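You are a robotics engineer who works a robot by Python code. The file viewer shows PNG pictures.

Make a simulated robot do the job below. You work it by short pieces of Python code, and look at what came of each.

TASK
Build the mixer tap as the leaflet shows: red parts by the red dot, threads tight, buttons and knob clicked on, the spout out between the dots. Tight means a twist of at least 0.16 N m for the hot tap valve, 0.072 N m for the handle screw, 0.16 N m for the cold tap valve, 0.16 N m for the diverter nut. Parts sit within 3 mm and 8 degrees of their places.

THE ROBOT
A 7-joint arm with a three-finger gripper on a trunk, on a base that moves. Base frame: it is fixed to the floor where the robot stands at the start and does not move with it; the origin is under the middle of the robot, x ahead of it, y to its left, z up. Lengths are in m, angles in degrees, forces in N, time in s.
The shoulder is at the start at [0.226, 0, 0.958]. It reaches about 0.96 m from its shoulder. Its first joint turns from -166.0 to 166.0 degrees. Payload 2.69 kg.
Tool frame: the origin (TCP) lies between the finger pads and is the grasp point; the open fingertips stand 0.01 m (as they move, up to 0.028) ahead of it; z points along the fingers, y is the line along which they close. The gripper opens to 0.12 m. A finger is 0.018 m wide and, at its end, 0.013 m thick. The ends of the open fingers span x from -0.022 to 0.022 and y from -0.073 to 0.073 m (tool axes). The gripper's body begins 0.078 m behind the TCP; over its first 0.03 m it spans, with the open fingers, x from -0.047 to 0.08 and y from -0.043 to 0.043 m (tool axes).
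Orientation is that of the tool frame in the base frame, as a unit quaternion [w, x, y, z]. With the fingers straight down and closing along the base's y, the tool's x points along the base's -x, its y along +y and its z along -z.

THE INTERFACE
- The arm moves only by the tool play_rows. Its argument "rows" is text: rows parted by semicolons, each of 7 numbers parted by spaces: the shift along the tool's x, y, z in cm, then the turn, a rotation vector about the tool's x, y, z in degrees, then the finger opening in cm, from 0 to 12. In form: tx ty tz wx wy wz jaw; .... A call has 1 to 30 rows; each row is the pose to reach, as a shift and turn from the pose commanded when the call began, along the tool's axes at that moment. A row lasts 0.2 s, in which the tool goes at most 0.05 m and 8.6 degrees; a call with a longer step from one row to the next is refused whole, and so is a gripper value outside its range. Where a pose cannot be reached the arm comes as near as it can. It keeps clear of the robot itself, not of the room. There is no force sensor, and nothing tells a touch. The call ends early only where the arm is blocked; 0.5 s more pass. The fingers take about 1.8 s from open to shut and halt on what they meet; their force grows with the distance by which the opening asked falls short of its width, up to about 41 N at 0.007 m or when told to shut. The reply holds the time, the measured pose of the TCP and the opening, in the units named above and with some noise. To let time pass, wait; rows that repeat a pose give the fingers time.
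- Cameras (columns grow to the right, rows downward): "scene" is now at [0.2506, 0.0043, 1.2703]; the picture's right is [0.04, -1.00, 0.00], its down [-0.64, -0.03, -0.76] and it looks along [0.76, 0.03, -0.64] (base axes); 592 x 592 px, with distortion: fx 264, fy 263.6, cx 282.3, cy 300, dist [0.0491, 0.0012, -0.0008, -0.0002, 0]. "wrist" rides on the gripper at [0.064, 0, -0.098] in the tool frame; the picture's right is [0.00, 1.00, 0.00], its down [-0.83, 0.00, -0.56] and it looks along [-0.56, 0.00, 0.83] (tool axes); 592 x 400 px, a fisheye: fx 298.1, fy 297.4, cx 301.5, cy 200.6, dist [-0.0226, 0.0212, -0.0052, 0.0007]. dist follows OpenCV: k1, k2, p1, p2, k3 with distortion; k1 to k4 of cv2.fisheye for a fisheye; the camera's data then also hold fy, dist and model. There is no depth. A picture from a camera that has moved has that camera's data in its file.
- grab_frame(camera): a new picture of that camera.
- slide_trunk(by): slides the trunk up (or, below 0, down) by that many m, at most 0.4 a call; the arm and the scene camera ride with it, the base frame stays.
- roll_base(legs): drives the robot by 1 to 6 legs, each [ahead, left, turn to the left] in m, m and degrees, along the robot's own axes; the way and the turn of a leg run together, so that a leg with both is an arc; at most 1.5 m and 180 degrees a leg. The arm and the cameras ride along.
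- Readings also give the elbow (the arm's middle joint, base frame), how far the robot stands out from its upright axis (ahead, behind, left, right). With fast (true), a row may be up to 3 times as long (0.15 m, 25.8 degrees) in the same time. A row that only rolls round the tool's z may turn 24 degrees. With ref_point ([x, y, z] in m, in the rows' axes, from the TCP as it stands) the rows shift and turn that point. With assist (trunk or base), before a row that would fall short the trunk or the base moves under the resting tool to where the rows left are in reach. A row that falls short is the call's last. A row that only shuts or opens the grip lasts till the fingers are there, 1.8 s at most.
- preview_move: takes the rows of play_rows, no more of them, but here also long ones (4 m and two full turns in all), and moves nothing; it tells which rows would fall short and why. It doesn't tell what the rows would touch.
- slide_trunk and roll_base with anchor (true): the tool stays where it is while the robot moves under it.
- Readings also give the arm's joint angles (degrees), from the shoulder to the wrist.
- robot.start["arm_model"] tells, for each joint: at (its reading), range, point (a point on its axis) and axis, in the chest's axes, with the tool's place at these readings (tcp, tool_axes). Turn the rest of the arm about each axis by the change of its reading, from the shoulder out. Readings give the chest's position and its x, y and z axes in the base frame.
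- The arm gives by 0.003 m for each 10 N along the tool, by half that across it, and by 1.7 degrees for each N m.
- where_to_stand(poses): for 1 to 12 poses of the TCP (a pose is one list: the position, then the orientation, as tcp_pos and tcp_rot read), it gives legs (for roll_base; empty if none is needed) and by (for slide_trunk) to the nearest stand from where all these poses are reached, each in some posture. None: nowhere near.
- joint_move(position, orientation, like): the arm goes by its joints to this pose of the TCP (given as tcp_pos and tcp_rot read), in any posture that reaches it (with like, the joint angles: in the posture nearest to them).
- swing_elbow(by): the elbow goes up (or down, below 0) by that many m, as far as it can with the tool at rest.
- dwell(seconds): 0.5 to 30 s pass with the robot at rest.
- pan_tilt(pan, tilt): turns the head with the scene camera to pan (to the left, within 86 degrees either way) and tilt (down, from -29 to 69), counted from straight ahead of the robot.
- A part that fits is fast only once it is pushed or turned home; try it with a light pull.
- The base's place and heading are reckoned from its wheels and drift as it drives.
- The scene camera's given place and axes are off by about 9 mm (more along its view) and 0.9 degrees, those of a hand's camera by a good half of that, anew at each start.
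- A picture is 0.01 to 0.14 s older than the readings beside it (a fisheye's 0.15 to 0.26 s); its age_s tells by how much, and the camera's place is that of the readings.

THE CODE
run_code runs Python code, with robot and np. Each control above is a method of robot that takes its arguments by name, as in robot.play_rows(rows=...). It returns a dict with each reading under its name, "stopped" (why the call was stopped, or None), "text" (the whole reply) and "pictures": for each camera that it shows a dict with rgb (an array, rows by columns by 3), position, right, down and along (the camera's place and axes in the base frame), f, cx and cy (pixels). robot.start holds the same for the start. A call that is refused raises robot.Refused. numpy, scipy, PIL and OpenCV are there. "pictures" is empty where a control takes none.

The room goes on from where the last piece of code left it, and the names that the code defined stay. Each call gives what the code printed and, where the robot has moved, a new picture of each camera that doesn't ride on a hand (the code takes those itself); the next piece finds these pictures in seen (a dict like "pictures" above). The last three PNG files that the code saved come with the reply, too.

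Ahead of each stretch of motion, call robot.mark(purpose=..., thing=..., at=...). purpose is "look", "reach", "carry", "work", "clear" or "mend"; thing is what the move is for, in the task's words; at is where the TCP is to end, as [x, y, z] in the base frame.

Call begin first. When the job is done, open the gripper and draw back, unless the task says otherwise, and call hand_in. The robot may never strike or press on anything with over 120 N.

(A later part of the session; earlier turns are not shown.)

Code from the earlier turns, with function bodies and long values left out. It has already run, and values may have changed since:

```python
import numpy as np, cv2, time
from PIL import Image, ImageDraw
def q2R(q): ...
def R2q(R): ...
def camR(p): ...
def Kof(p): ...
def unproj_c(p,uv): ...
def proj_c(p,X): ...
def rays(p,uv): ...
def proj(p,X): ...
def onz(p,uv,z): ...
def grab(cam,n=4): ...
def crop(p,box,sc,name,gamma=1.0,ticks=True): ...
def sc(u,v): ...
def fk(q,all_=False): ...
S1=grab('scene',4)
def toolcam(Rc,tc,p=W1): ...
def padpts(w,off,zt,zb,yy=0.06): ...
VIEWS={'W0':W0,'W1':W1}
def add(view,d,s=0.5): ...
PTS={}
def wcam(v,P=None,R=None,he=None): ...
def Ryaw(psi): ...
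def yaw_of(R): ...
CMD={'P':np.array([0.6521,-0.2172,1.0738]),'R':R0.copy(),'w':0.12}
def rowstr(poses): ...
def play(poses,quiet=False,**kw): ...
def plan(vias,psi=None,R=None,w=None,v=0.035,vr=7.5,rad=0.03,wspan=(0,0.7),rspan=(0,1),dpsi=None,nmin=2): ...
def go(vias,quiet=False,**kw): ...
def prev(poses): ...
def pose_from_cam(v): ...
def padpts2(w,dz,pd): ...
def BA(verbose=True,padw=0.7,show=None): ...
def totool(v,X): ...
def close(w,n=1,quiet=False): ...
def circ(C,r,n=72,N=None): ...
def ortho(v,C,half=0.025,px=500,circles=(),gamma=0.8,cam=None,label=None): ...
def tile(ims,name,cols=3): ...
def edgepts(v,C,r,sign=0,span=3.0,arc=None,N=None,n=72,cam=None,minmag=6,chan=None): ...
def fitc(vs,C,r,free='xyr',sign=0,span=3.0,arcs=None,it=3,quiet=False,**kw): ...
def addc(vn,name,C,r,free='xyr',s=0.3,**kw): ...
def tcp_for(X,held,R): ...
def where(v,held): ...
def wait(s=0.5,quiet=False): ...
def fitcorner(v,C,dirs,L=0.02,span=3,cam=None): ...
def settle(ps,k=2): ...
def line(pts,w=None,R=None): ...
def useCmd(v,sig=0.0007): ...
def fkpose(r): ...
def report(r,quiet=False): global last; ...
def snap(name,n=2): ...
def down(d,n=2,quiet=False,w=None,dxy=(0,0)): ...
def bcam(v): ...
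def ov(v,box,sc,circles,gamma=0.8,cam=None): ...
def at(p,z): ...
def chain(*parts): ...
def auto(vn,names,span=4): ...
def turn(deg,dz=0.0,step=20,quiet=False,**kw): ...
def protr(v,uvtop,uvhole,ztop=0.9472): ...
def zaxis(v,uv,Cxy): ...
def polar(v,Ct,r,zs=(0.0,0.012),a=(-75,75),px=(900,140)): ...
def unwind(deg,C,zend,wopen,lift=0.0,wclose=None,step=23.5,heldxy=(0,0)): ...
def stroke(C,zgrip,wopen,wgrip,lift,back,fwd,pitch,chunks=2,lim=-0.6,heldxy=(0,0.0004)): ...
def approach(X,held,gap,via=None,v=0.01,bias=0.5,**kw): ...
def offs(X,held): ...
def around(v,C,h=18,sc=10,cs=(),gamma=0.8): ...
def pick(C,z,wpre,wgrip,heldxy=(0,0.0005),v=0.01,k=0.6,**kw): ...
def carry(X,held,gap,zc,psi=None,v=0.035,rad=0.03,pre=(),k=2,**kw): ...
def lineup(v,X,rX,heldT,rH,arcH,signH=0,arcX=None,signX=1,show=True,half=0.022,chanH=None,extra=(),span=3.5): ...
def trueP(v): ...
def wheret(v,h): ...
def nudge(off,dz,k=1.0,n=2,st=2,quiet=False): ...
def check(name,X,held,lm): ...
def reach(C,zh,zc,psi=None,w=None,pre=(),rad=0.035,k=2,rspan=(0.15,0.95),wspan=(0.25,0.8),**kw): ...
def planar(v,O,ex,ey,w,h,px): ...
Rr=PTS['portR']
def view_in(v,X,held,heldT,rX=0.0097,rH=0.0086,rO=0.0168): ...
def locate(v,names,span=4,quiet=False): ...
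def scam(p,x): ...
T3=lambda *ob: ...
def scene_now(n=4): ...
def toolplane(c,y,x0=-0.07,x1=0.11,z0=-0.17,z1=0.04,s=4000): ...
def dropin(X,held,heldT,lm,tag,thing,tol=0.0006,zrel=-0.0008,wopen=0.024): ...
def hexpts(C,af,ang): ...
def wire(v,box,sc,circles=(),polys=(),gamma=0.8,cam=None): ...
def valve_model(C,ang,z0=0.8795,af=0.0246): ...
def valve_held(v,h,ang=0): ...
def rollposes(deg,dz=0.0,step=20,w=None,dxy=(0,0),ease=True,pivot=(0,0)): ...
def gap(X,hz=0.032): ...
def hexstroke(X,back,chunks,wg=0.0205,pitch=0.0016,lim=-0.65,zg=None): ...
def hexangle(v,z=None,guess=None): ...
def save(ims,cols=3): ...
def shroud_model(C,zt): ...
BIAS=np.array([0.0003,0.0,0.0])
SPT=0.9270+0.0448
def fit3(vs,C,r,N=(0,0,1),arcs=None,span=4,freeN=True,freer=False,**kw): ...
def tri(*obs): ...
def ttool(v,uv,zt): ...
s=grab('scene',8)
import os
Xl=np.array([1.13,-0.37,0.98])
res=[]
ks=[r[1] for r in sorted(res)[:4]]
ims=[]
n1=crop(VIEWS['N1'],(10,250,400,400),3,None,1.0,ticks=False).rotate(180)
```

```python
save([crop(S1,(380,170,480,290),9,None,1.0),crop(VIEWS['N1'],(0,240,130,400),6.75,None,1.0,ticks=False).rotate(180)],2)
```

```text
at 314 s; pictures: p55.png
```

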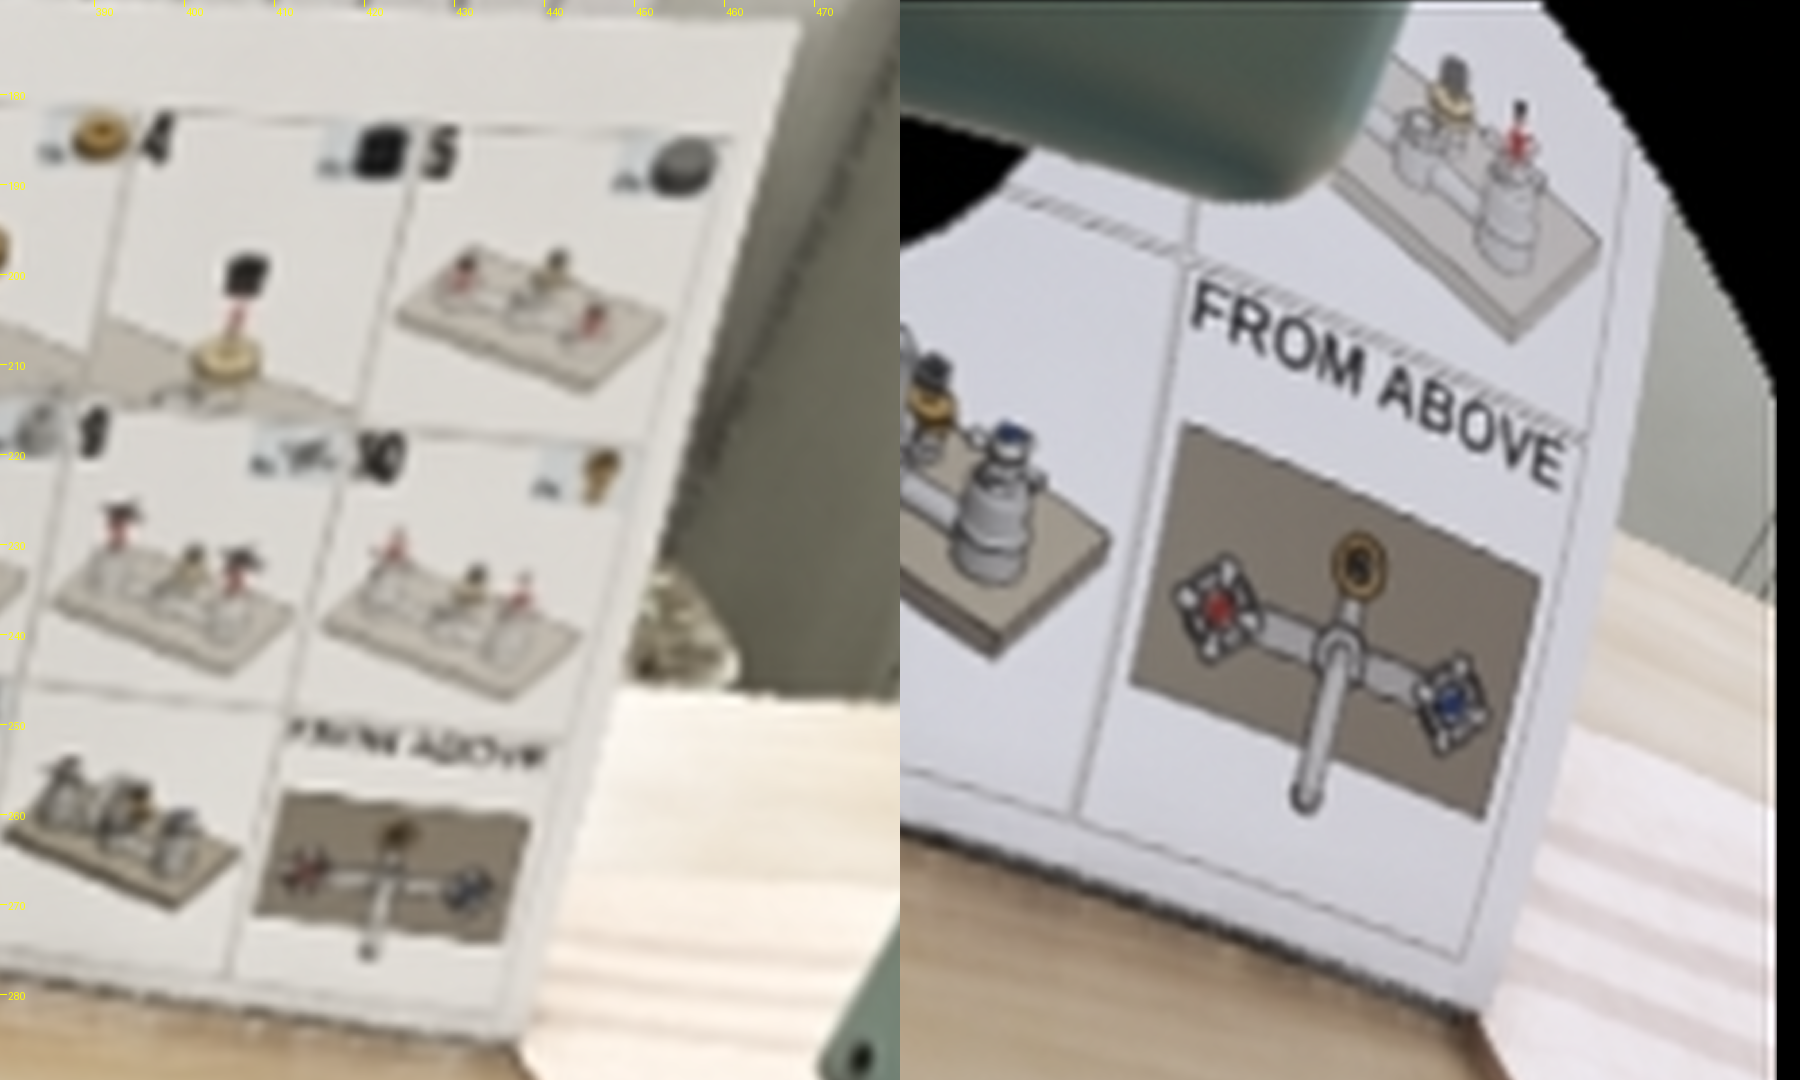

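```python
Xs=np.array([0.625,-0.215,0.88])
res=[]
for k,vv in VIEWS.items():
    c=wcam(vv); uv=proj(c,Xs[None])[0]; d=np.linalg.norm(Xs-c['position'])
    if 0<uv[0]<592 and 0<uv[1]<400 and (Xs-c['position'])@c['along']>0: res.append((round(float(d),3),k,uv.round(),round(float(np.degrees(np.arccos((c['position'][2]-0.88)/d))))))
res.sort(key=lambda r:r[0]); print(res[:24])
ims=[]
for d,k,uv,a in res[:6]:
    h=int(0.04/d*298); im=crop(VIEWS[k],(uv[0]-h,uv[1]-h,uv[0]+h,uv[1]+h),300/h,None,1.0); ImageDraw.Draw(im).text((250,580),k,fill='yellow'); ims.append(im)
save(ims,3)
```

```text
[(0.163, 'K2', array([342., 241.]), 42), (0.182, 'K1', array([334., 220.]), 38), (0.275, 'V6', array([513., 194.]), 51), (0.276, 'E5', array([ 88., 196.]), 51), (0.276, 'E6', array([ 88., 196.]), 51), (0.276, 'F4', array([ 88., 198.]), 51), (0.276, 'F5', array([ 89., 198.]), 51), (0.277, 'F3', array([ 89., 196.]), 51), (0.279, 'E4', array([ 91., 194.]), 50), (0.28, 'E3', array([ 92., 195.]), 50), (0.288, 'V7', array([474., 242.]), 53), (0.291, 'H5', array([475., 234.]), 51), (0.293, 'W1', array([302.,  68.]), 8), (0.293, 'H4', array([476., 235.]), 51), (0.296, 'H6', array([471., 225.]), 50), (0.3, 'Nb', array([405., 304.]), 57), (0.303, 'N7', array([398., 305.]), 57), (0.304, 'Na', array([370., 315.]), 58), (0.306, 'H8', array([209., 293.]), 55), (0.306, 'H9', array([211., 296.]), 55), (0.309, 'H7', array([210., 290.]), 54), (0.311, 'H3', array([461., 216.]), 47), (0.312, 'K4', array([420., 273.]), 53), (0.312, 'K7', array([420., 275.]), 53)]
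at 314 s; pictures: p56.png
```

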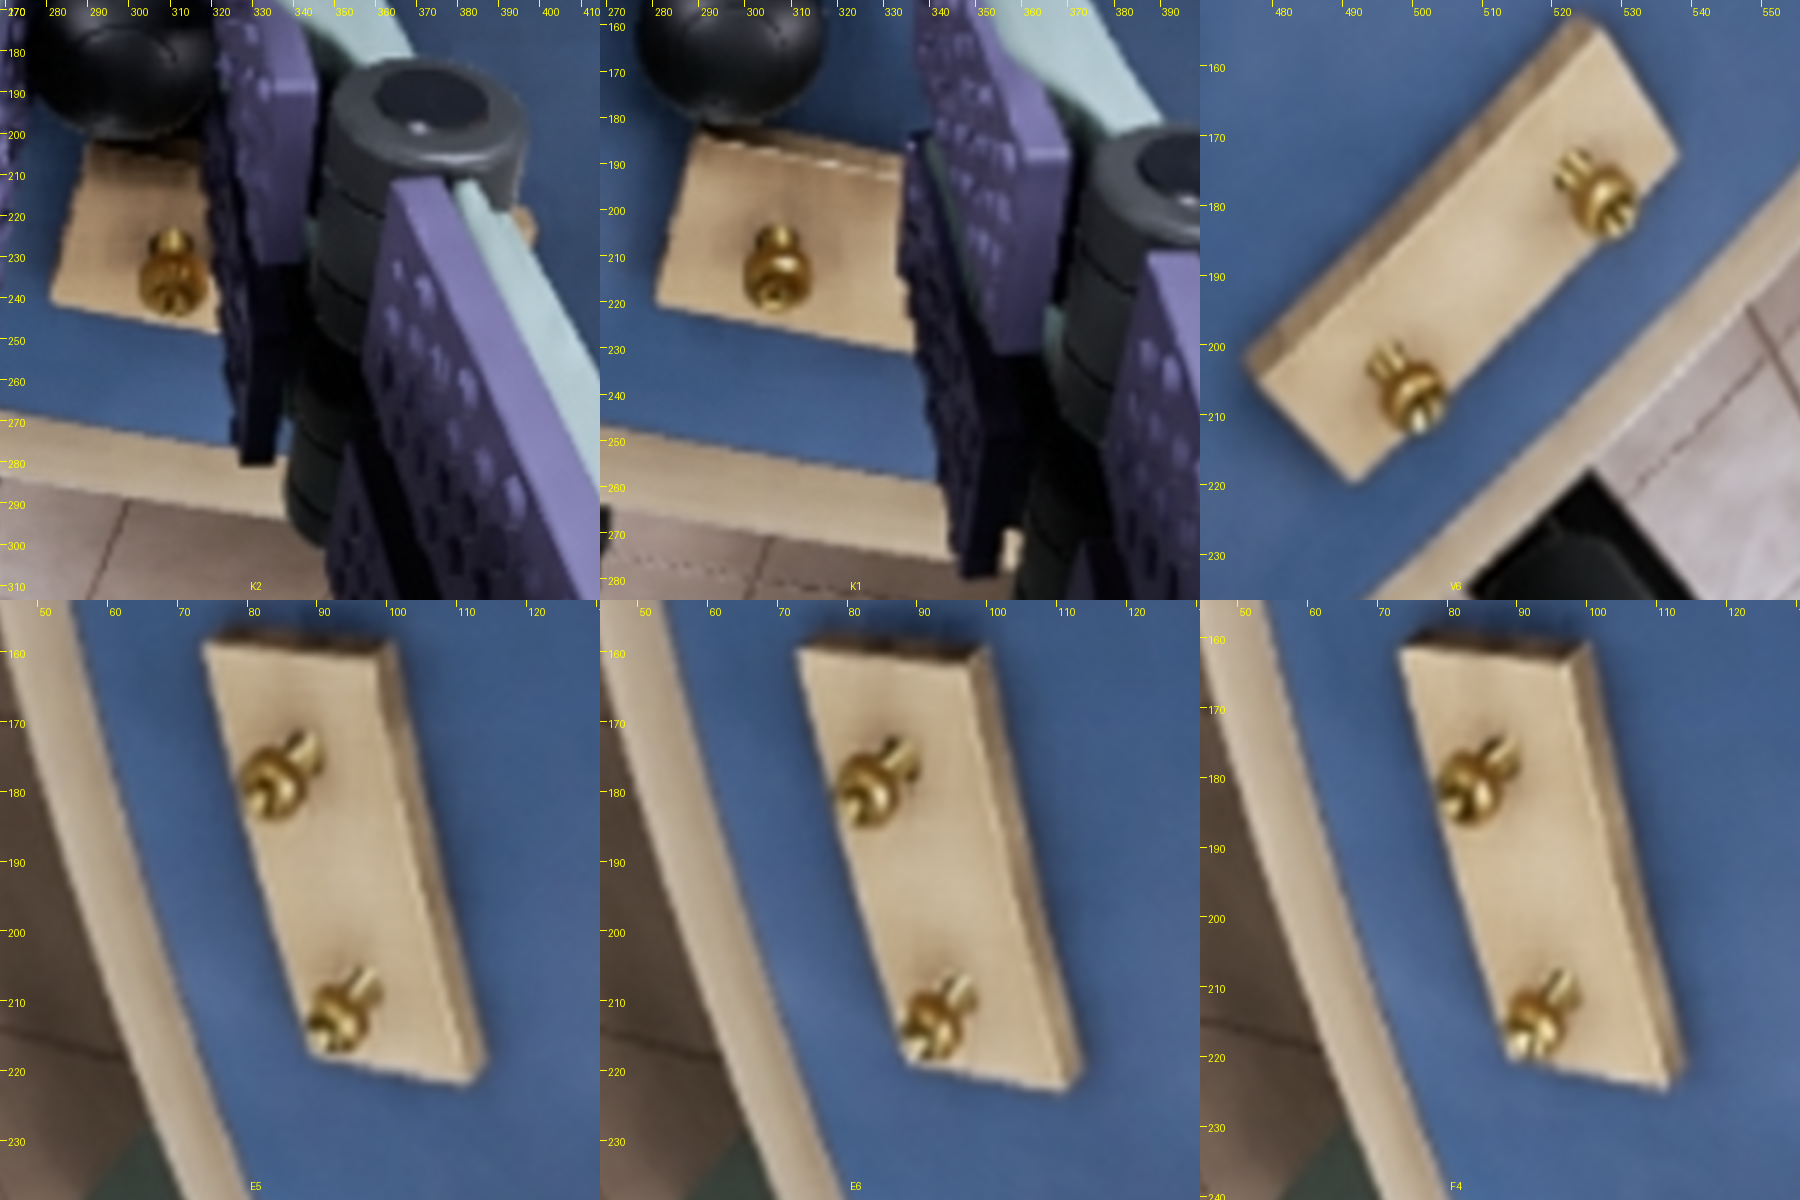

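```python
Vw=VIEWS
At=tri((Vw['K1'],(306.2,217.5)),(Vw['V6'],(501,209)),(Vw['E5'],(82.5,180.5)),(Vw['K2'],(311,239)))
Ab=tri((Vw['K1'],(306,206.5)),(Vw['V6'],(496.3,202.7)),(Vw['E5'],(88,175)),(Vw['K2'],(310.7,227)))
Bt=tri((Vw['V6'],(528.7,181)),(Vw['E5'],(91,214.5)))
Bb=tri((Vw['V6'],(523.3,175.3)),(Vw['E5'],(96.5,208.5)))
def screw_model(C,zt,rh=0.0045,hh=0.0035): return [(at(C,zt),0.003,'lime'),(at(C,zt-hh),rh,'red'),(at(C,0.8735),0.0025,'cyan')]
ims=[]
for k in ['K2','K1','V6','E5','W1','M9']:
    c=bcam(Vw[k]); uv=proj(c,(At-[0,0,0.004])[None])[0]; d=np.linalg.norm(At-c['position']); h=int(0.014/d*298)
    ims.append(ov(Vw[k],(uv[0]-h,uv[1]-h,uv[0]+h,uv[1]+h),250/h,screw_model(At,At[2]),1.0))
save(ims,3)
```

```text
tri [ 0.6276 -0.198   0.8825] miss mm [np.float64(0.59), np.float64(0.09), np.float64(0.72), np.float64(0.21)]
tri [ 0.6283 -0.1979  0.8737] miss mm [np.float64(0.6), np.float64(0.61), np.float64(0.09), np.float64(0.11)]
tri [ 0.6222 -0.2328  0.8825] miss mm [np.float64(0.13), np.float64(0.13)]
tri [ 0.6223 -0.2331  0.8731] miss mm [np.float64(0.19), np.float64(0.19)]
at 314 s; pictures: p57.png
```

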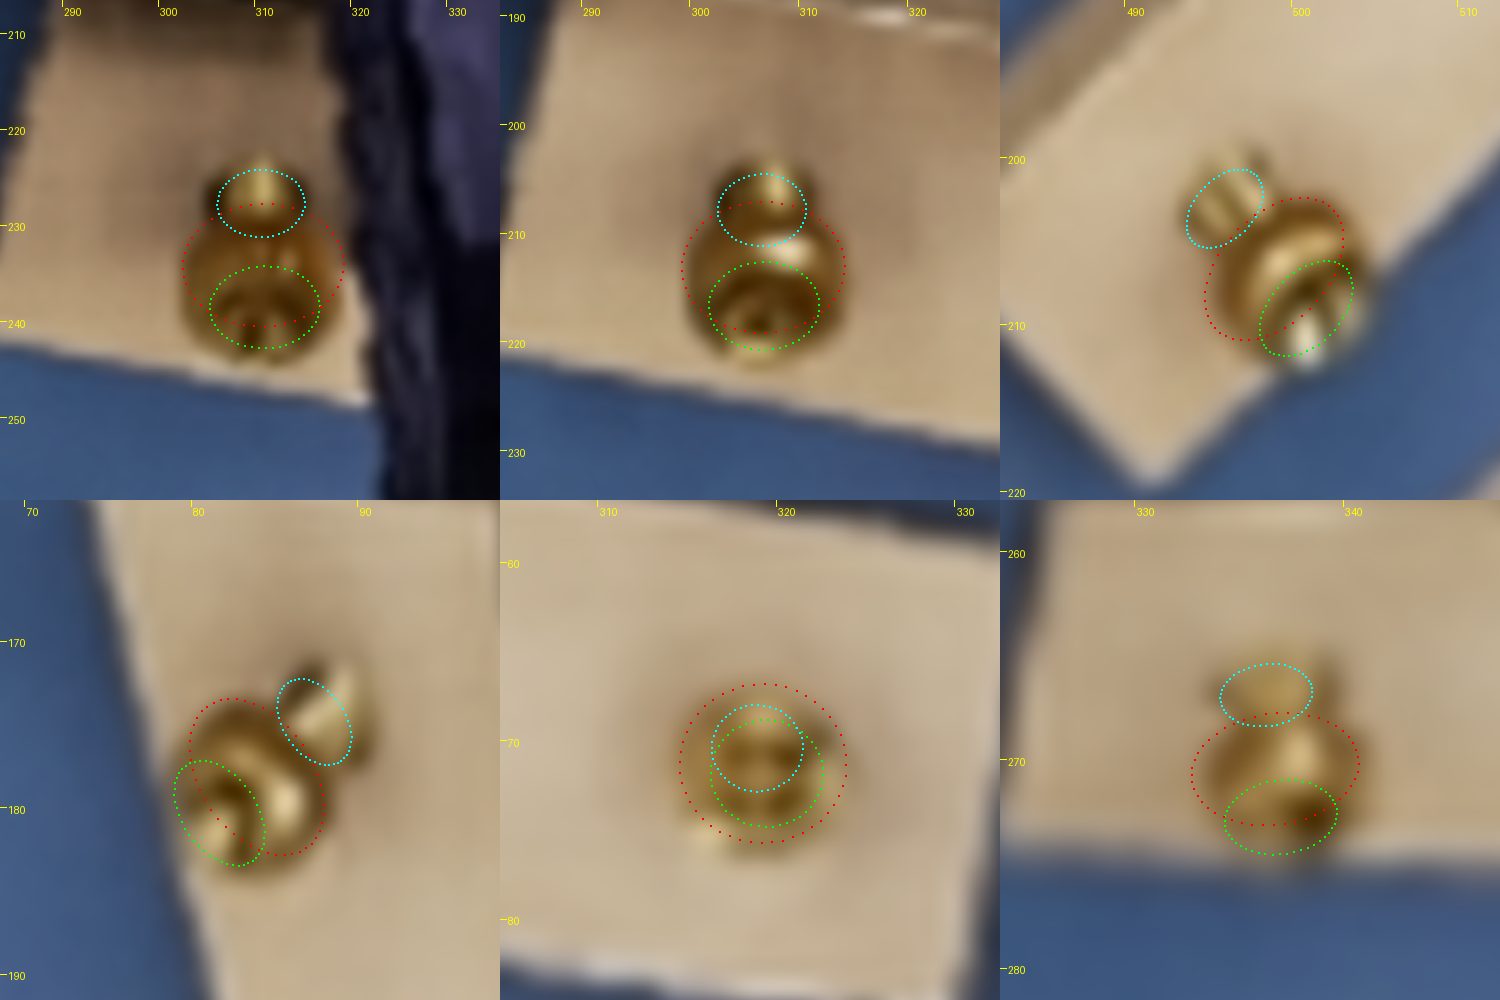

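```python
SA=np.array([0.6279,-0.198,0.8830]); SB=np.array([0.6222,-0.2329,0.8830])
PV=np.array([0.0064,0.0,0.0])
robot.mark(purpose='reach',thing='first handle screw',at=[0.626,-0.204,0.909])
p0=CMD['P'].copy(); R_=Ryaw(110)
T_=SA-R_@PV
ps=chain(lambda:line([p0+[0.0008,0.0005,0.0065]])+line([p0+[0.0008,0.0005,0.0068]],w=0.070), lambda:reach(T_,0.925,1.024,psi=110,w=0.022,rad=0.024,rspan=(0.25,0.95),wspan=(0.3,0.85)))
print(len(ps)); print(np.array([np.r_[p[0],yaw_of(p[1]),p[2]] for p in ps]).round(3))
prev(ps)
```

```text
25
[[   0.806   -0.17     0.986 -176.2      0.049]
 [   0.806   -0.17     0.986 -176.2      0.07 ]
 [   0.806   -0.17     0.988 -176.2      0.07 ]
 [   0.806   -0.17     0.993 -176.2      0.07 ]
 [   0.806   -0.17     1.001 -176.2      0.07 ]
 [   0.803   -0.17     1.012 -176.2      0.07 ]
 [   0.793   -0.172    1.022 -176.2      0.07 ]
 [   0.776   -0.175    1.024 -176.657    0.07 ]
 [   0.756   -0.179    1.024 -178.69     0.022]
 [   0.736   -0.183    1.024  177.651    0.022]
 [   0.716   -0.187    1.024  172.365    0.022]
 [   0.695   -0.191    1.024  165.547    0.022]
 [   0.675   -0.195    1.024  158.375    0.022]
 [   0.655   -0.198    1.024  151.203    0.022]
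 [   0.635   -0.202    1.021  144.031    0.022]
 [   0.626   -0.204    1.004  136.859    0.022]
 [   0.625   -0.204    0.984  129.687    0.022]
 [   0.625   -0.204    0.966  122.687    0.022]
 [   0.625   -0.204    0.951  117.076    0.022]
 [   0.625   -0.204    0.94   113.092    0.022]
 [   0.625   -0.204    0.932  110.734    0.022]
 [   0.625   -0.204    0.927  110.       0.022]
 [   0.625   -0.204    0.925  110.       0.022]
 [   0.625   -0.204    0.925  110.       0.022]
 [   0.625   -0.204    0.925  110.       0.022]]
every row is in reach
at 314 s; pictures: scene
```

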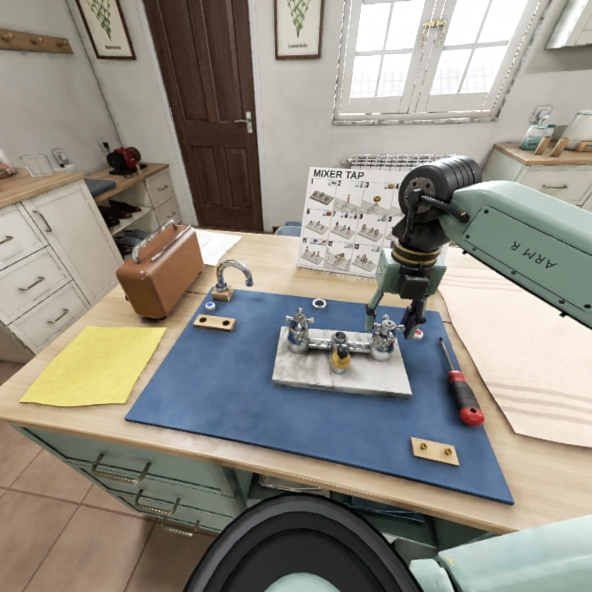

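```python
play(ps)
v=snap('S1',4)
save([ov(v,(200,80,400,280),5,screw_model(SA,0.883)+screw_model(SB,0.883),1.0)],1)
```

```text
t 319.9 P [ 0.6254 -0.2038  0.9255] yaw 110.0 eP [-0.   0.2  0.5] eR [ 0.15 -0.09 -0.01] tcp-fk [-0.9 -0.   1.7] w 22.0/22.0 q [117  98 -67 140 -67  99 -44] ch 1.0325
at 320 s; pictures: scene, p58.png
```

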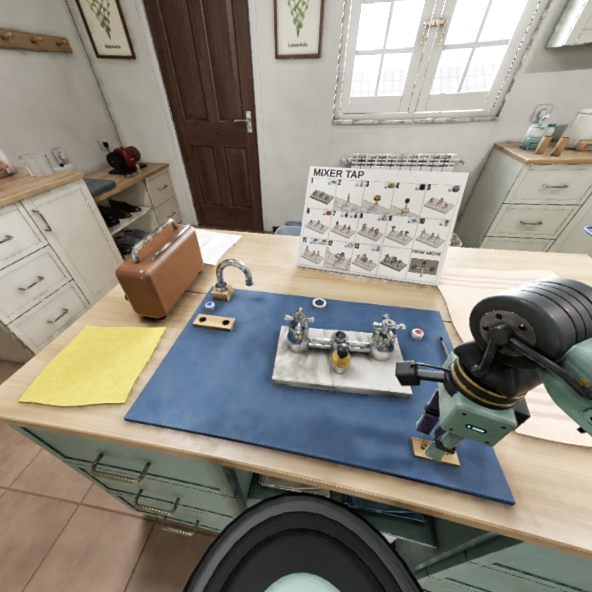

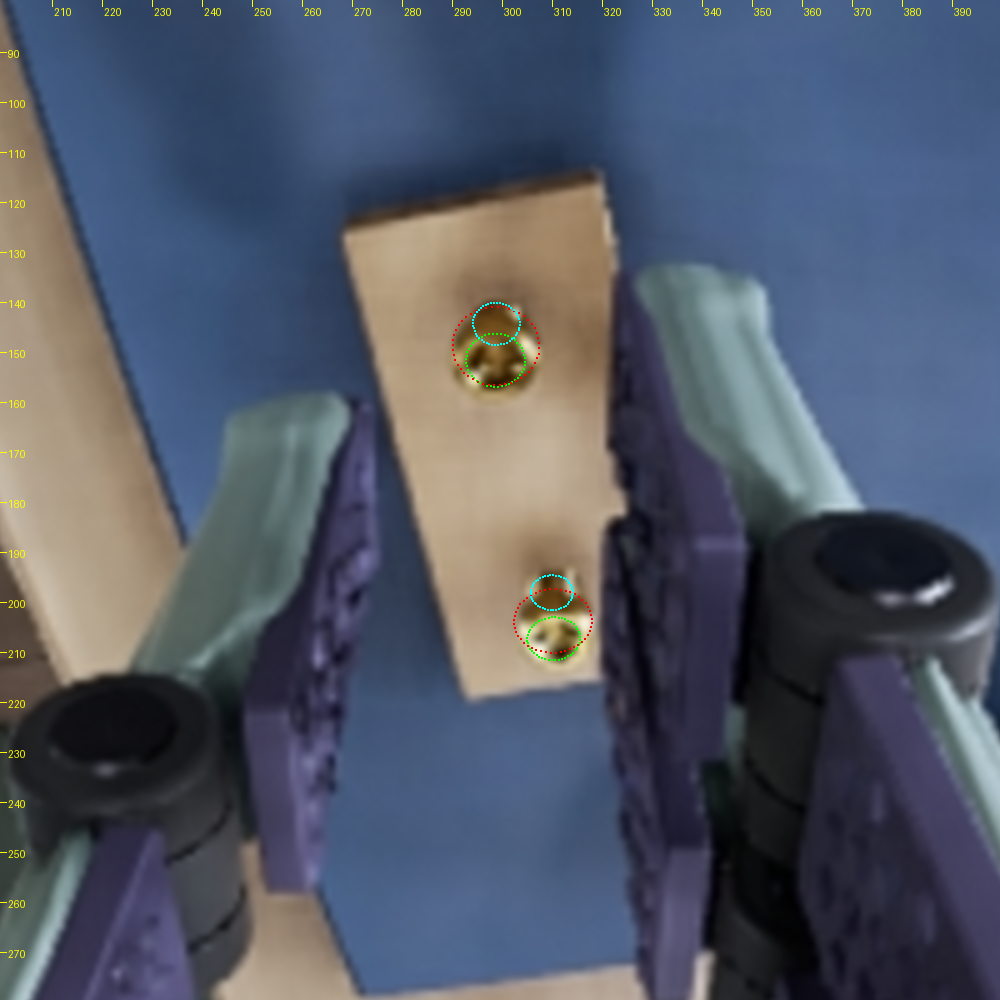

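```python
v=VIEWS['S1']
for nm,uv in [('single near',(271.5,159)),('twin near',(323,133.3)),('single far',(274.5,191)),('twin1 far',(321.5,168)),('twin2 near',(320.5,185))]:
    print(nm,(ttool(v,uv,0.0298)*1000).round(2))
print('A',totool(v,SA)*1000,'B',totool(v,SB)*1000)
Q=onz(wcam(v),np.array([(298.7,150.3),(310.3,205.2)]),0.881); print(Q, totool(v,Q[0])*1000)
Q2=onz(wcam(v),np.array([(268.2,126.2),(319.5,116.3),(293.3,219.7)]),0.8737); print(Q2, PTS['blk2'],PTS['blk3'],PTS['blk1'])
save([crop(v,(255,120,345,210),10,None,0.7)],1)
```

```text
single near [[  8.48 -12.21  29.8 ]]
twin near [[21.48 11.47 29.8 ]]
single far [[ -9.32 -11.56  29.8 ]]
twin1 far [[ 3.71 11.4  29.8 ]]
twin2 near [[-5.77 11.26 29.8 ]]
A [ 6.3583  0.5206 42.4888] B [-28.3877   7.0943  42.5269]
[[ 0.6278 -0.198   0.881 ]
 [ 0.6222 -0.2327  0.881 ]] [ 6.298   0.4457 44.4891]
[[ 0.6164 -0.1824  0.8737]
 [ 0.6434 -0.1864  0.8737]
 [ 0.6071 -0.2445  0.8737]] [ 0.6152 -0.183   0.8737] [ 0.6435 -0.1867  0.8738] [ 0.6066 -0.2447  0.8737]
at 320 s; pictures: p59.png
```

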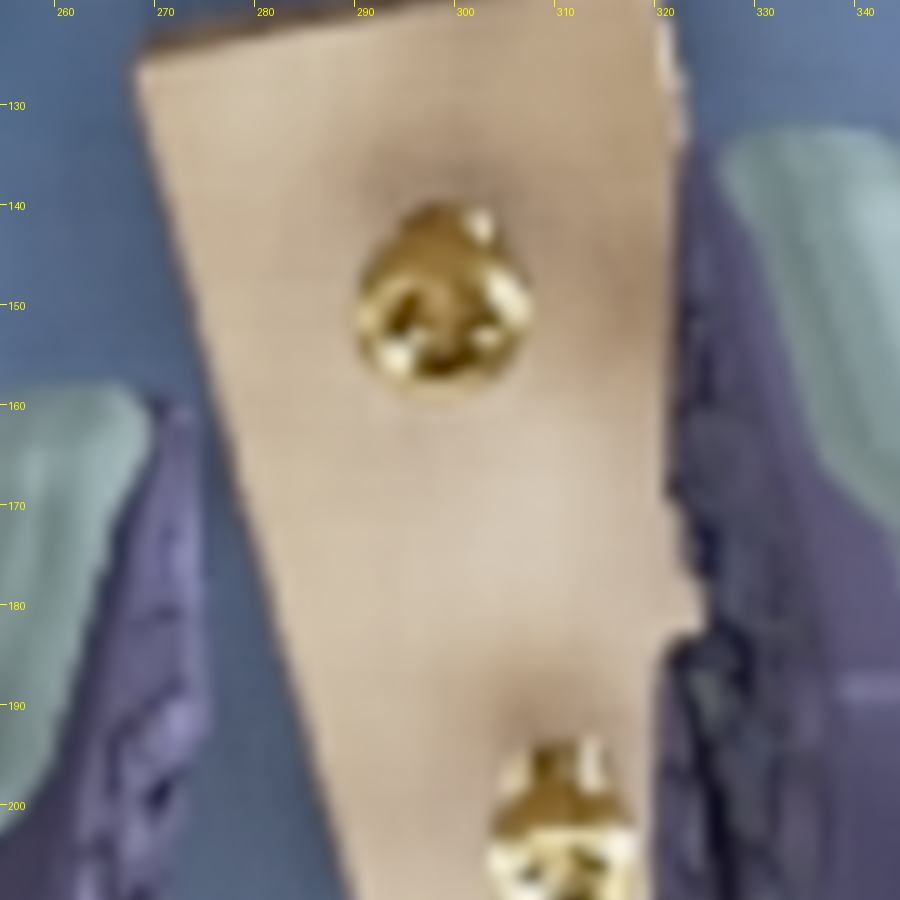

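```python
CA=np.array([0.6278,-0.1980,0.883])
R_=Ryaw(92); g=at(CA-R_@np.array([0.0063,0,0]),0.9080)
ps=plan([g],psi=92,w=0.017,v=0.012); ps=settle(ps,1); play(ps); wait(0.5)
v=snap('S2',4); Q=totool(v,CA-[0,0,0.002]); print(Q*1000)
save([ov(v,(255,120,345,230),8,screw_model(CA,0.883),0.8)],1)
```

```text
t 321.0 P [ 0.627  -0.2034  0.9076] yaw 91.9 eP [-0.5  0.9 -0.4] eR [-0.    0.09 -0.09] tcp-fk [-0.1 -1.3  0.4] w 16.8/17.0 q [117  97 -70 141 -70  96 -62] ch 1.0343
t 321.5 P [ 0.6264 -0.2042  0.9083] yaw 92.1 eP [-1.1  0.1  0.3] eR [ 0.04 -0.09  0.09] tcp-fk [ 0.2 -0.3 -0.1] w 16.8/17.0 q [118  97 -70 141 -70  97 -62] ch 1.0343
[ 6.2932  1.152  27.2706]
at 322 s; pictures: scene, p60.png
```

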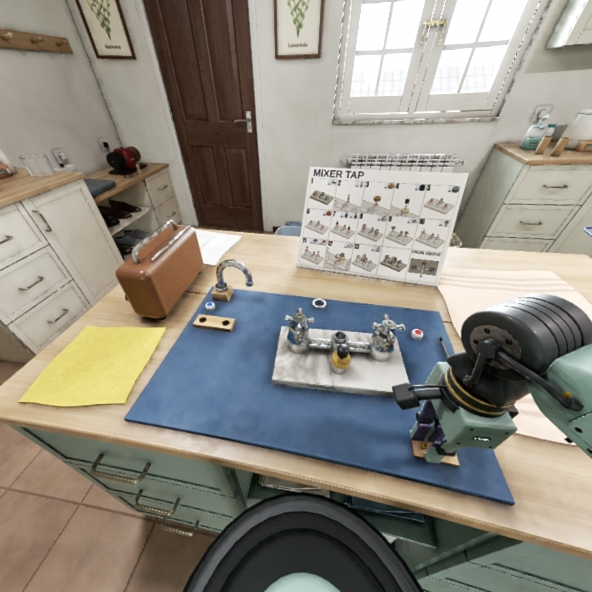

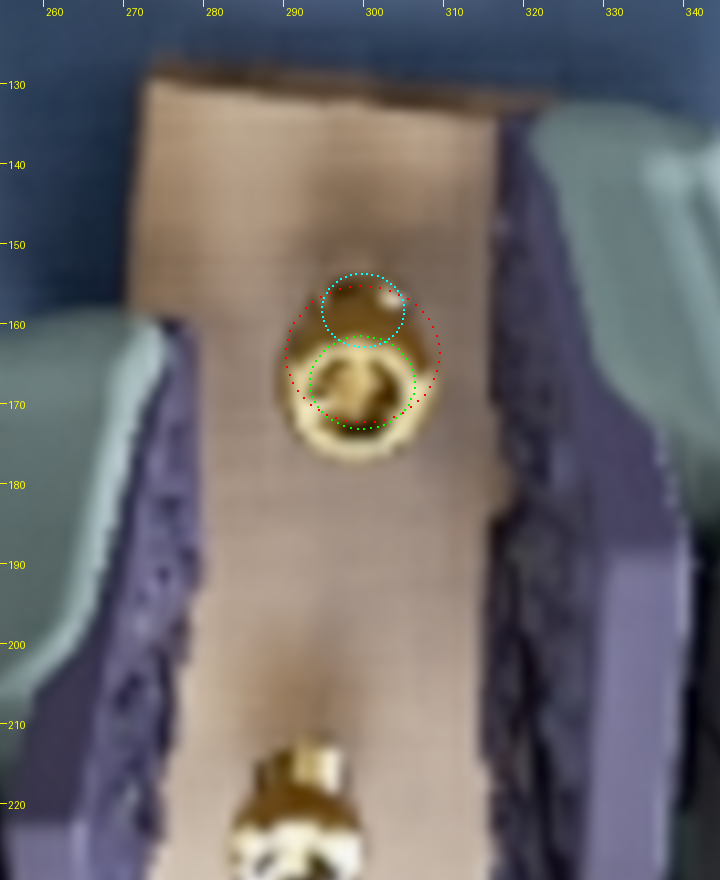

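```python
p=CMD['P']+CMD['R']@np.array([-0.0002,0.0005,0])
play(line([p])+line([p],w=0.0015)); wait(0.5)
v=snap('S3',4)
save([crop(v,(265,125,335,215),10,None,0.7)],1)
```

```text
t 322.6 P [ 0.6264 -0.2042  0.9083] yaw 92.2 eP [-1.6  0.3  0.3] eR [ 0.04 -0.09  0.19] tcp-fk [ 0.3 -0.3 -0.1] w 8.8/1.5 q [118  97 -70 141 -70  97 -62] ch 1.0343
t 323.1 P [ 0.6264 -0.2042  0.9083] yaw 92.2 eP [-1.6  0.3  0.3] eR [ 0.04 -0.09  0.19] tcp-fk [ 0.3 -0.3 -0.1] w 8.8/1.5 q [118  97 -70 141 -70  97 -62] ch 1.0343
at 323 s; pictures: scene, p61.png
```

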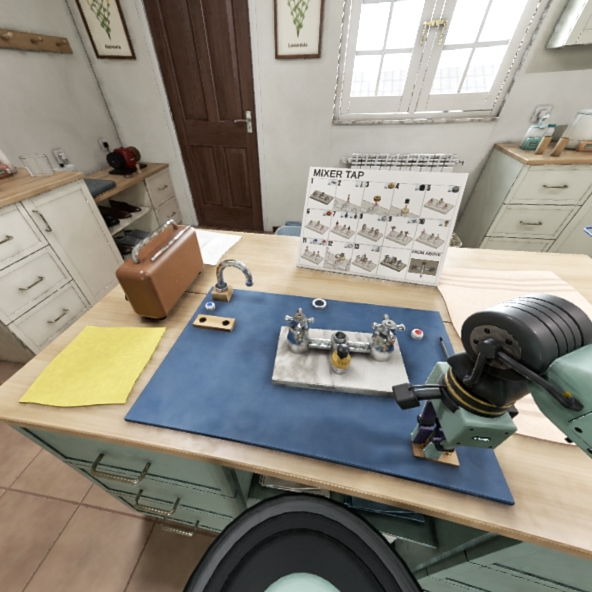

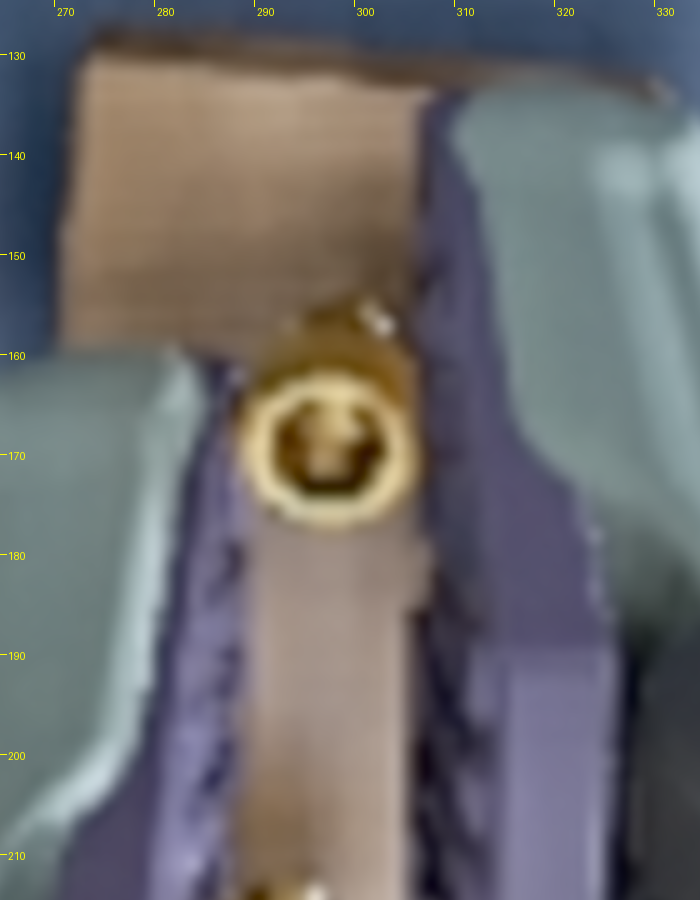

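```python
BT=0.9748
HR=np.array([0.8052,-0.1701,BT])
stip=np.array([0.0060,0.0001,0.0406])
robot.mark(purpose='carry',thing='right handle screw',at=[0.805,-0.176,1.007])
P=tcp_for(HR+[0,0,0.0045],stip,Ryaw(92))-BIAS
p0=CMD['P']+[-0.0008,0,0]
ps=chain(lambda:line([p0+[0,0,0.002],p0+[0,0,0.006]]),lambda:settle(plan([at(p0,1.032),at(P,1.034),P],rad=0.075,v=0.03),2))
print(np.array([p[0] for p in ps]).round(3))
play(ps)
v=snap('S4',4); locate(v,('reddot','slabFR','slabNR','redbtn'))
print((wheret(v,stip)-HR)*1000)
save([ov(v,(0,0,592,400),2,[(PTS['reddot'],0.008),(PTS['redbtn'],0.007)]),ov(v,(260,110,340,200),8.8,[(HR,0.0035),(HR,0.008,'cyan'),(HR-[0,0,0.0038],0.013),(wheret(v,stip),0.0025,'red')],0.8)],2)
```

```text
[[ 0.627 -0.205  0.91 ]
 [ 0.627 -0.205  0.914]
 [ 0.627 -0.205  0.917]
 [ 0.627 -0.205  0.927]
 [ 0.627 -0.205  0.944]
 [ 0.628 -0.204  0.967]
 [ 0.634 -0.203  0.994]
 [ 0.65  -0.201  1.017]
 [ 0.674 -0.197  1.029]
 [ 0.702 -0.193  1.033]
 [ 0.729 -0.188  1.033]
 [ 0.757 -0.184  1.033]
 [ 0.78  -0.18   1.031]
 [ 0.796 -0.177  1.028]
 [ 0.804 -0.176  1.023]
 [ 0.805 -0.176  1.02 ]
 [ 0.805 -0.176  1.02 ]
 [ 0.805 -0.176  1.02 ]]
t 326.8 P [ 0.8054 -0.1754  1.0193] yaw 92.1 eP [ 0.8  0.7 -0.6] eR [ 0.01 -0.05  0.13] tcp-fk [-0.1 -0.9  1.5] w 8.8/1.5 q [ 85 112 -70 109 -63 100 -58] ch 1.0313
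S4 pic pose [ 0.8061 -0.1757  1.0194] dv [ 0.78 -0.31  0.09] [ 0.01 -0.    0.07] res [-0.5  0.5 -0.1  0.4 -0.4  0.4 17.  -1.5]
[1.25   0.3913 4.0253]
at 327 s; pictures: scene
```

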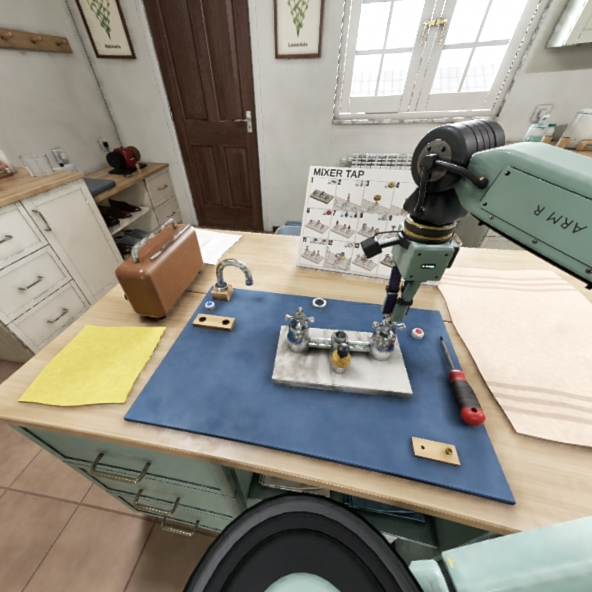

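View /workdir/runs/start0/p62.png

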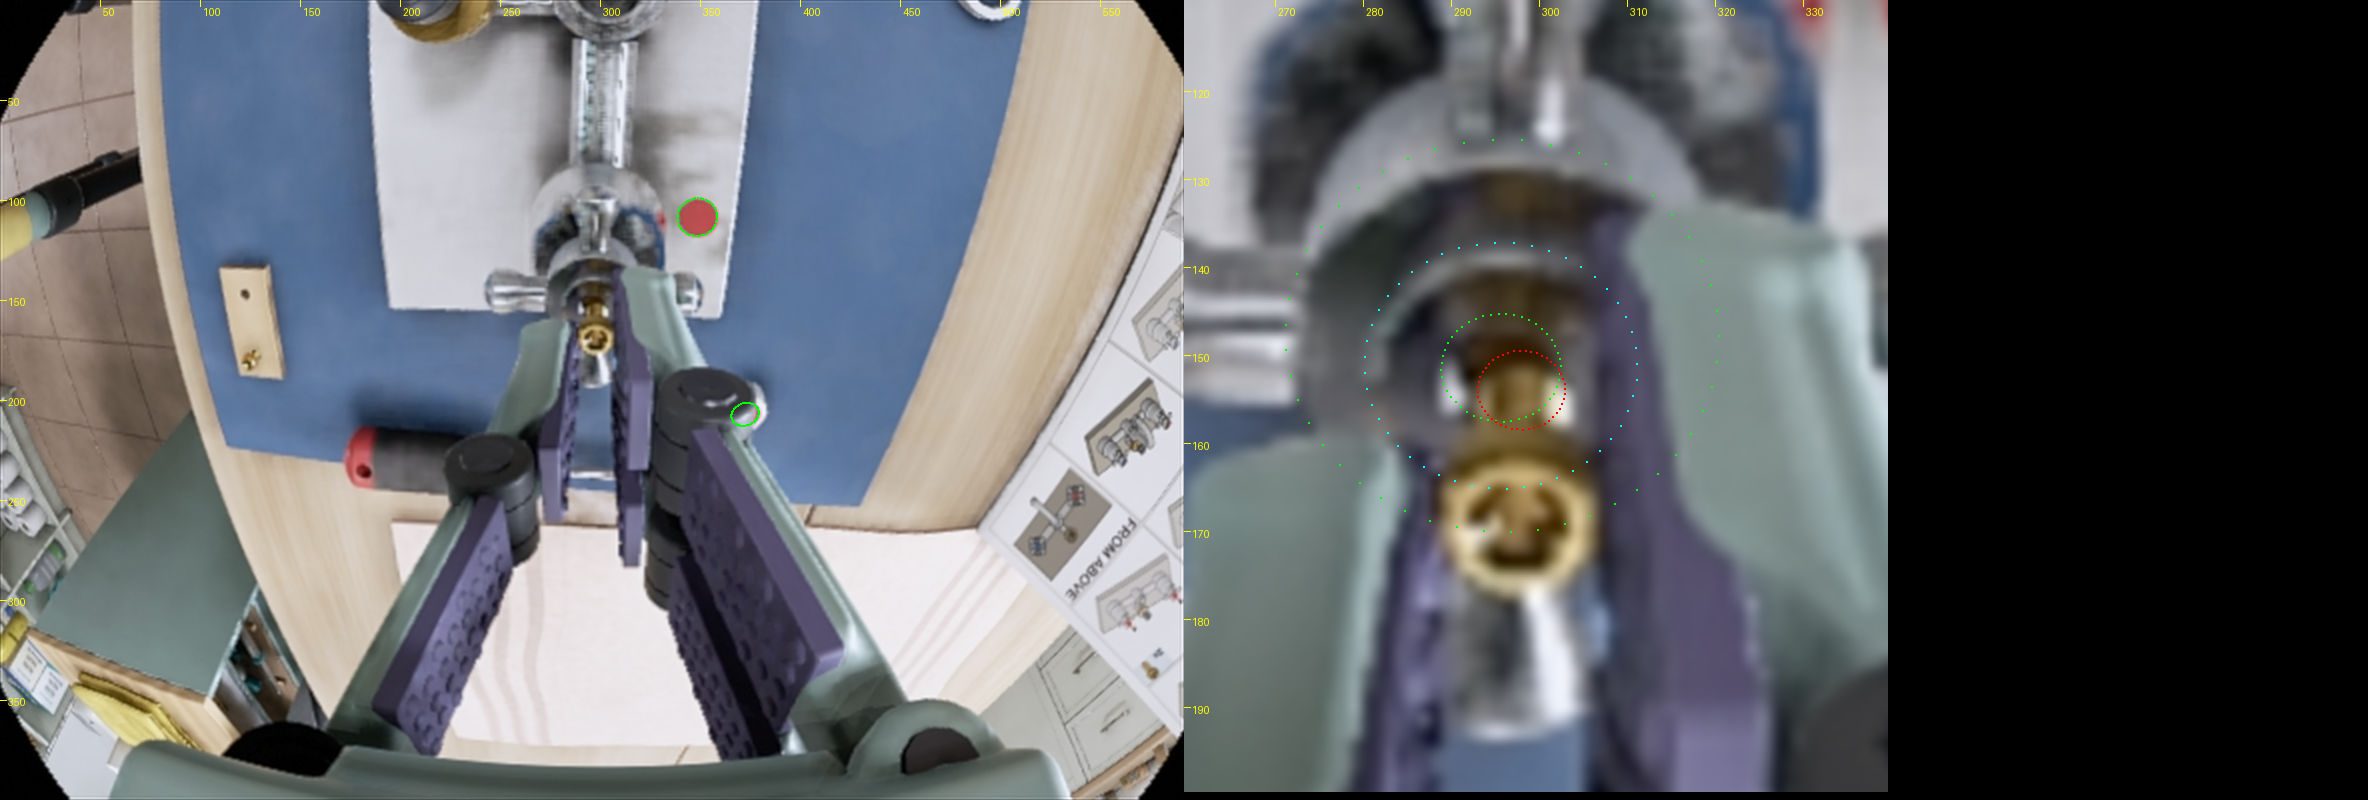

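```python
ims=[]
for k in ['V7','H4','H5','H6','H7','H8','H9','M3']:
    vv=VIEWS[k]; c=bcam(vv); X=at(Rr,SPT); uv=proj(c,X[None])[0]; d=np.linalg.norm(X-c['position']); h=int(0.008/d*298)+1
    im=ov(vv,(uv[0]-h,uv[1]-h,uv[0]+h,uv[1]+h),200/h,[(X,0.0041,'red'),(X,0.0026,'lime')],1.0); ImageDraw.Draw(im).text((150,380),'%s yaw %.0f %s'%(k,yaw_of(vv['R']),'dv' in vv),fill='yellow'); ims.append(im)
save(ims,4)
```

```text
at 327 s; pictures: p63.png
```

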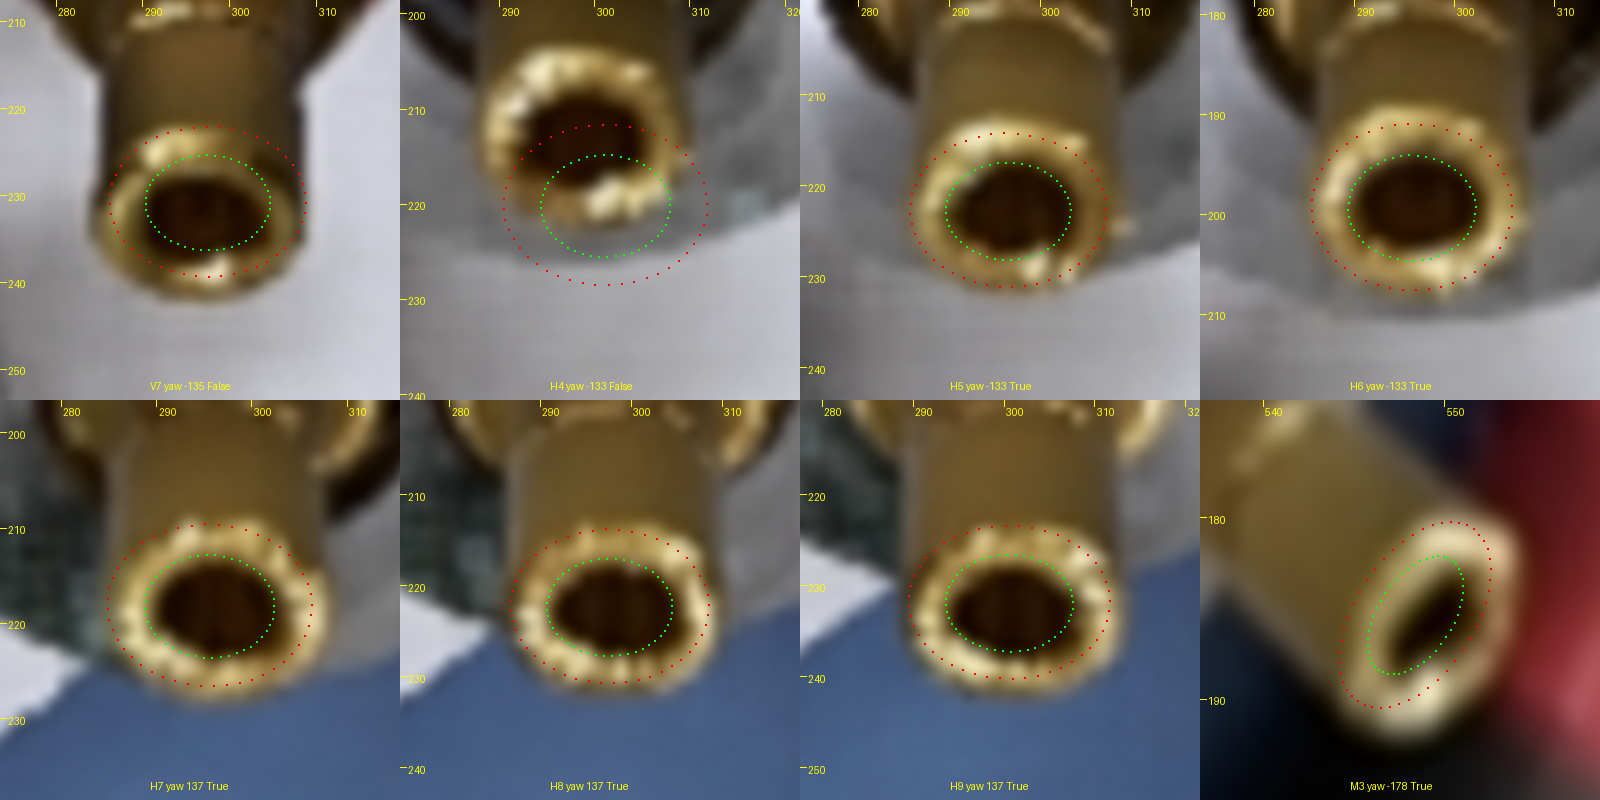

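```python
SPR=np.array([0.8057,-0.1704,0.972])
p0=CMD['P'].copy()
r=play(settle(line([p0+[-0.0006,-0.0005,-0.002],p0+[-0.0007,-0.0006,-0.004],p0+[-0.0007,-0.0006,-0.006]]),2))
v=snap('S5',4); locate(v,('reddot','slabFR','slabNR'))
print((wheret(v,stip)-SPR)*1000)
save([ov(v,(265,125,335,195),10,[(at(SPR,BT),0.0035),(at(SPR,BT),0.008,'cyan'),(at(SPR,BT-0.0038),0.013),(wheret(v,stip),0.0025,'red')],0.8)],1)
```

```text
t 327.9 P [ 0.8041 -0.1764  1.0133] yaw 92.1 eP [ 0.2  0.3 -0.6] eR [ 0.04 -0.07  0.05] tcp-fk [0.4 0.4 0. ] w 8.8/1.5 q [ 86 111 -70 110 -63 100 -58] ch 1.0313
S5 pic pose [ 0.8048 -0.1766  1.0135] dv [ 0.67 -0.2   0.25] [-0.01 -0.    0.01] res [ 0.1 -0.2  0.   0.1  0.1  0.6]
[-0.635  -0.229   0.9167]
at 328 s; pictures: scene, p64.png
```

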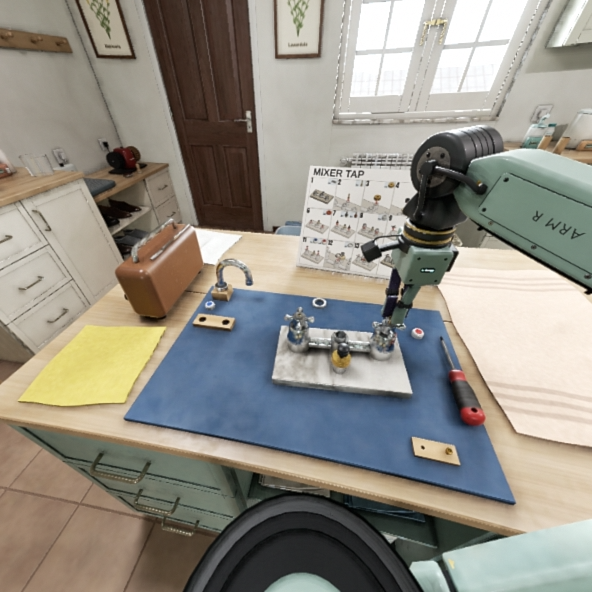

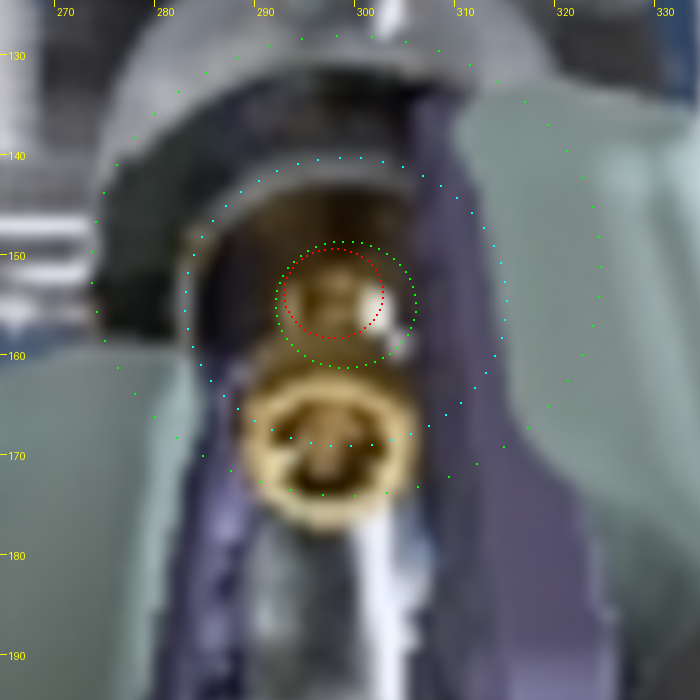

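```python
r=down(0.003,n=2,dxy=(0.0004,0.0001))
if r['eP'][2]<1.2: r=down(0.003,n=2)
wait(0.5)
v=snap('S6',4); locate(v,('reddot','slabFR','slabNR'))
print((wheret(v,stip)-SPR)*1000,'true-cmd',(trueP(v)[0]-CMD['P'])*1000)
save([ov(v,(265,125,335,195),10,[(at(SPR,BT),0.008,'cyan'),(at(SPR,BT-0.0038),0.013)],0.8)],1)
```

```text
t 328.5 P [ 0.8044 -0.1771  1.0127] yaw 92.1 eP [ 0.1 -0.5  1.8] eR [-0.07  0.1   0.07] tcp-fk [0.  0.8 0.1] w 8.8/1.5 q [ 86 111 -70 110 -63 100 -58] ch 1.0315
t 329.0 P [ 0.8045 -0.1763  1.0131] yaw 92.0 eP [0.2 0.3 2.2] eR [-0.22  0.13  0.05] tcp-fk [-0.4 -0.2 -0.3] w 8.8/1.5 q [ 86 111 -70 110 -63 100 -58] ch 1.0315
S6 pic pose [ 0.8043 -0.1769  1.0133] dv [-0.23 -0.66  0.19] [-0.01  0.01  0.01] res [-0.1 -0.1 -0.1  0.2  0.2  0.5]
[-0.9334 -0.4695  0.676 ] true-cmd [ 0.0094 -0.3472  2.3629]
at 329 s; pictures: scene, p65.png
```

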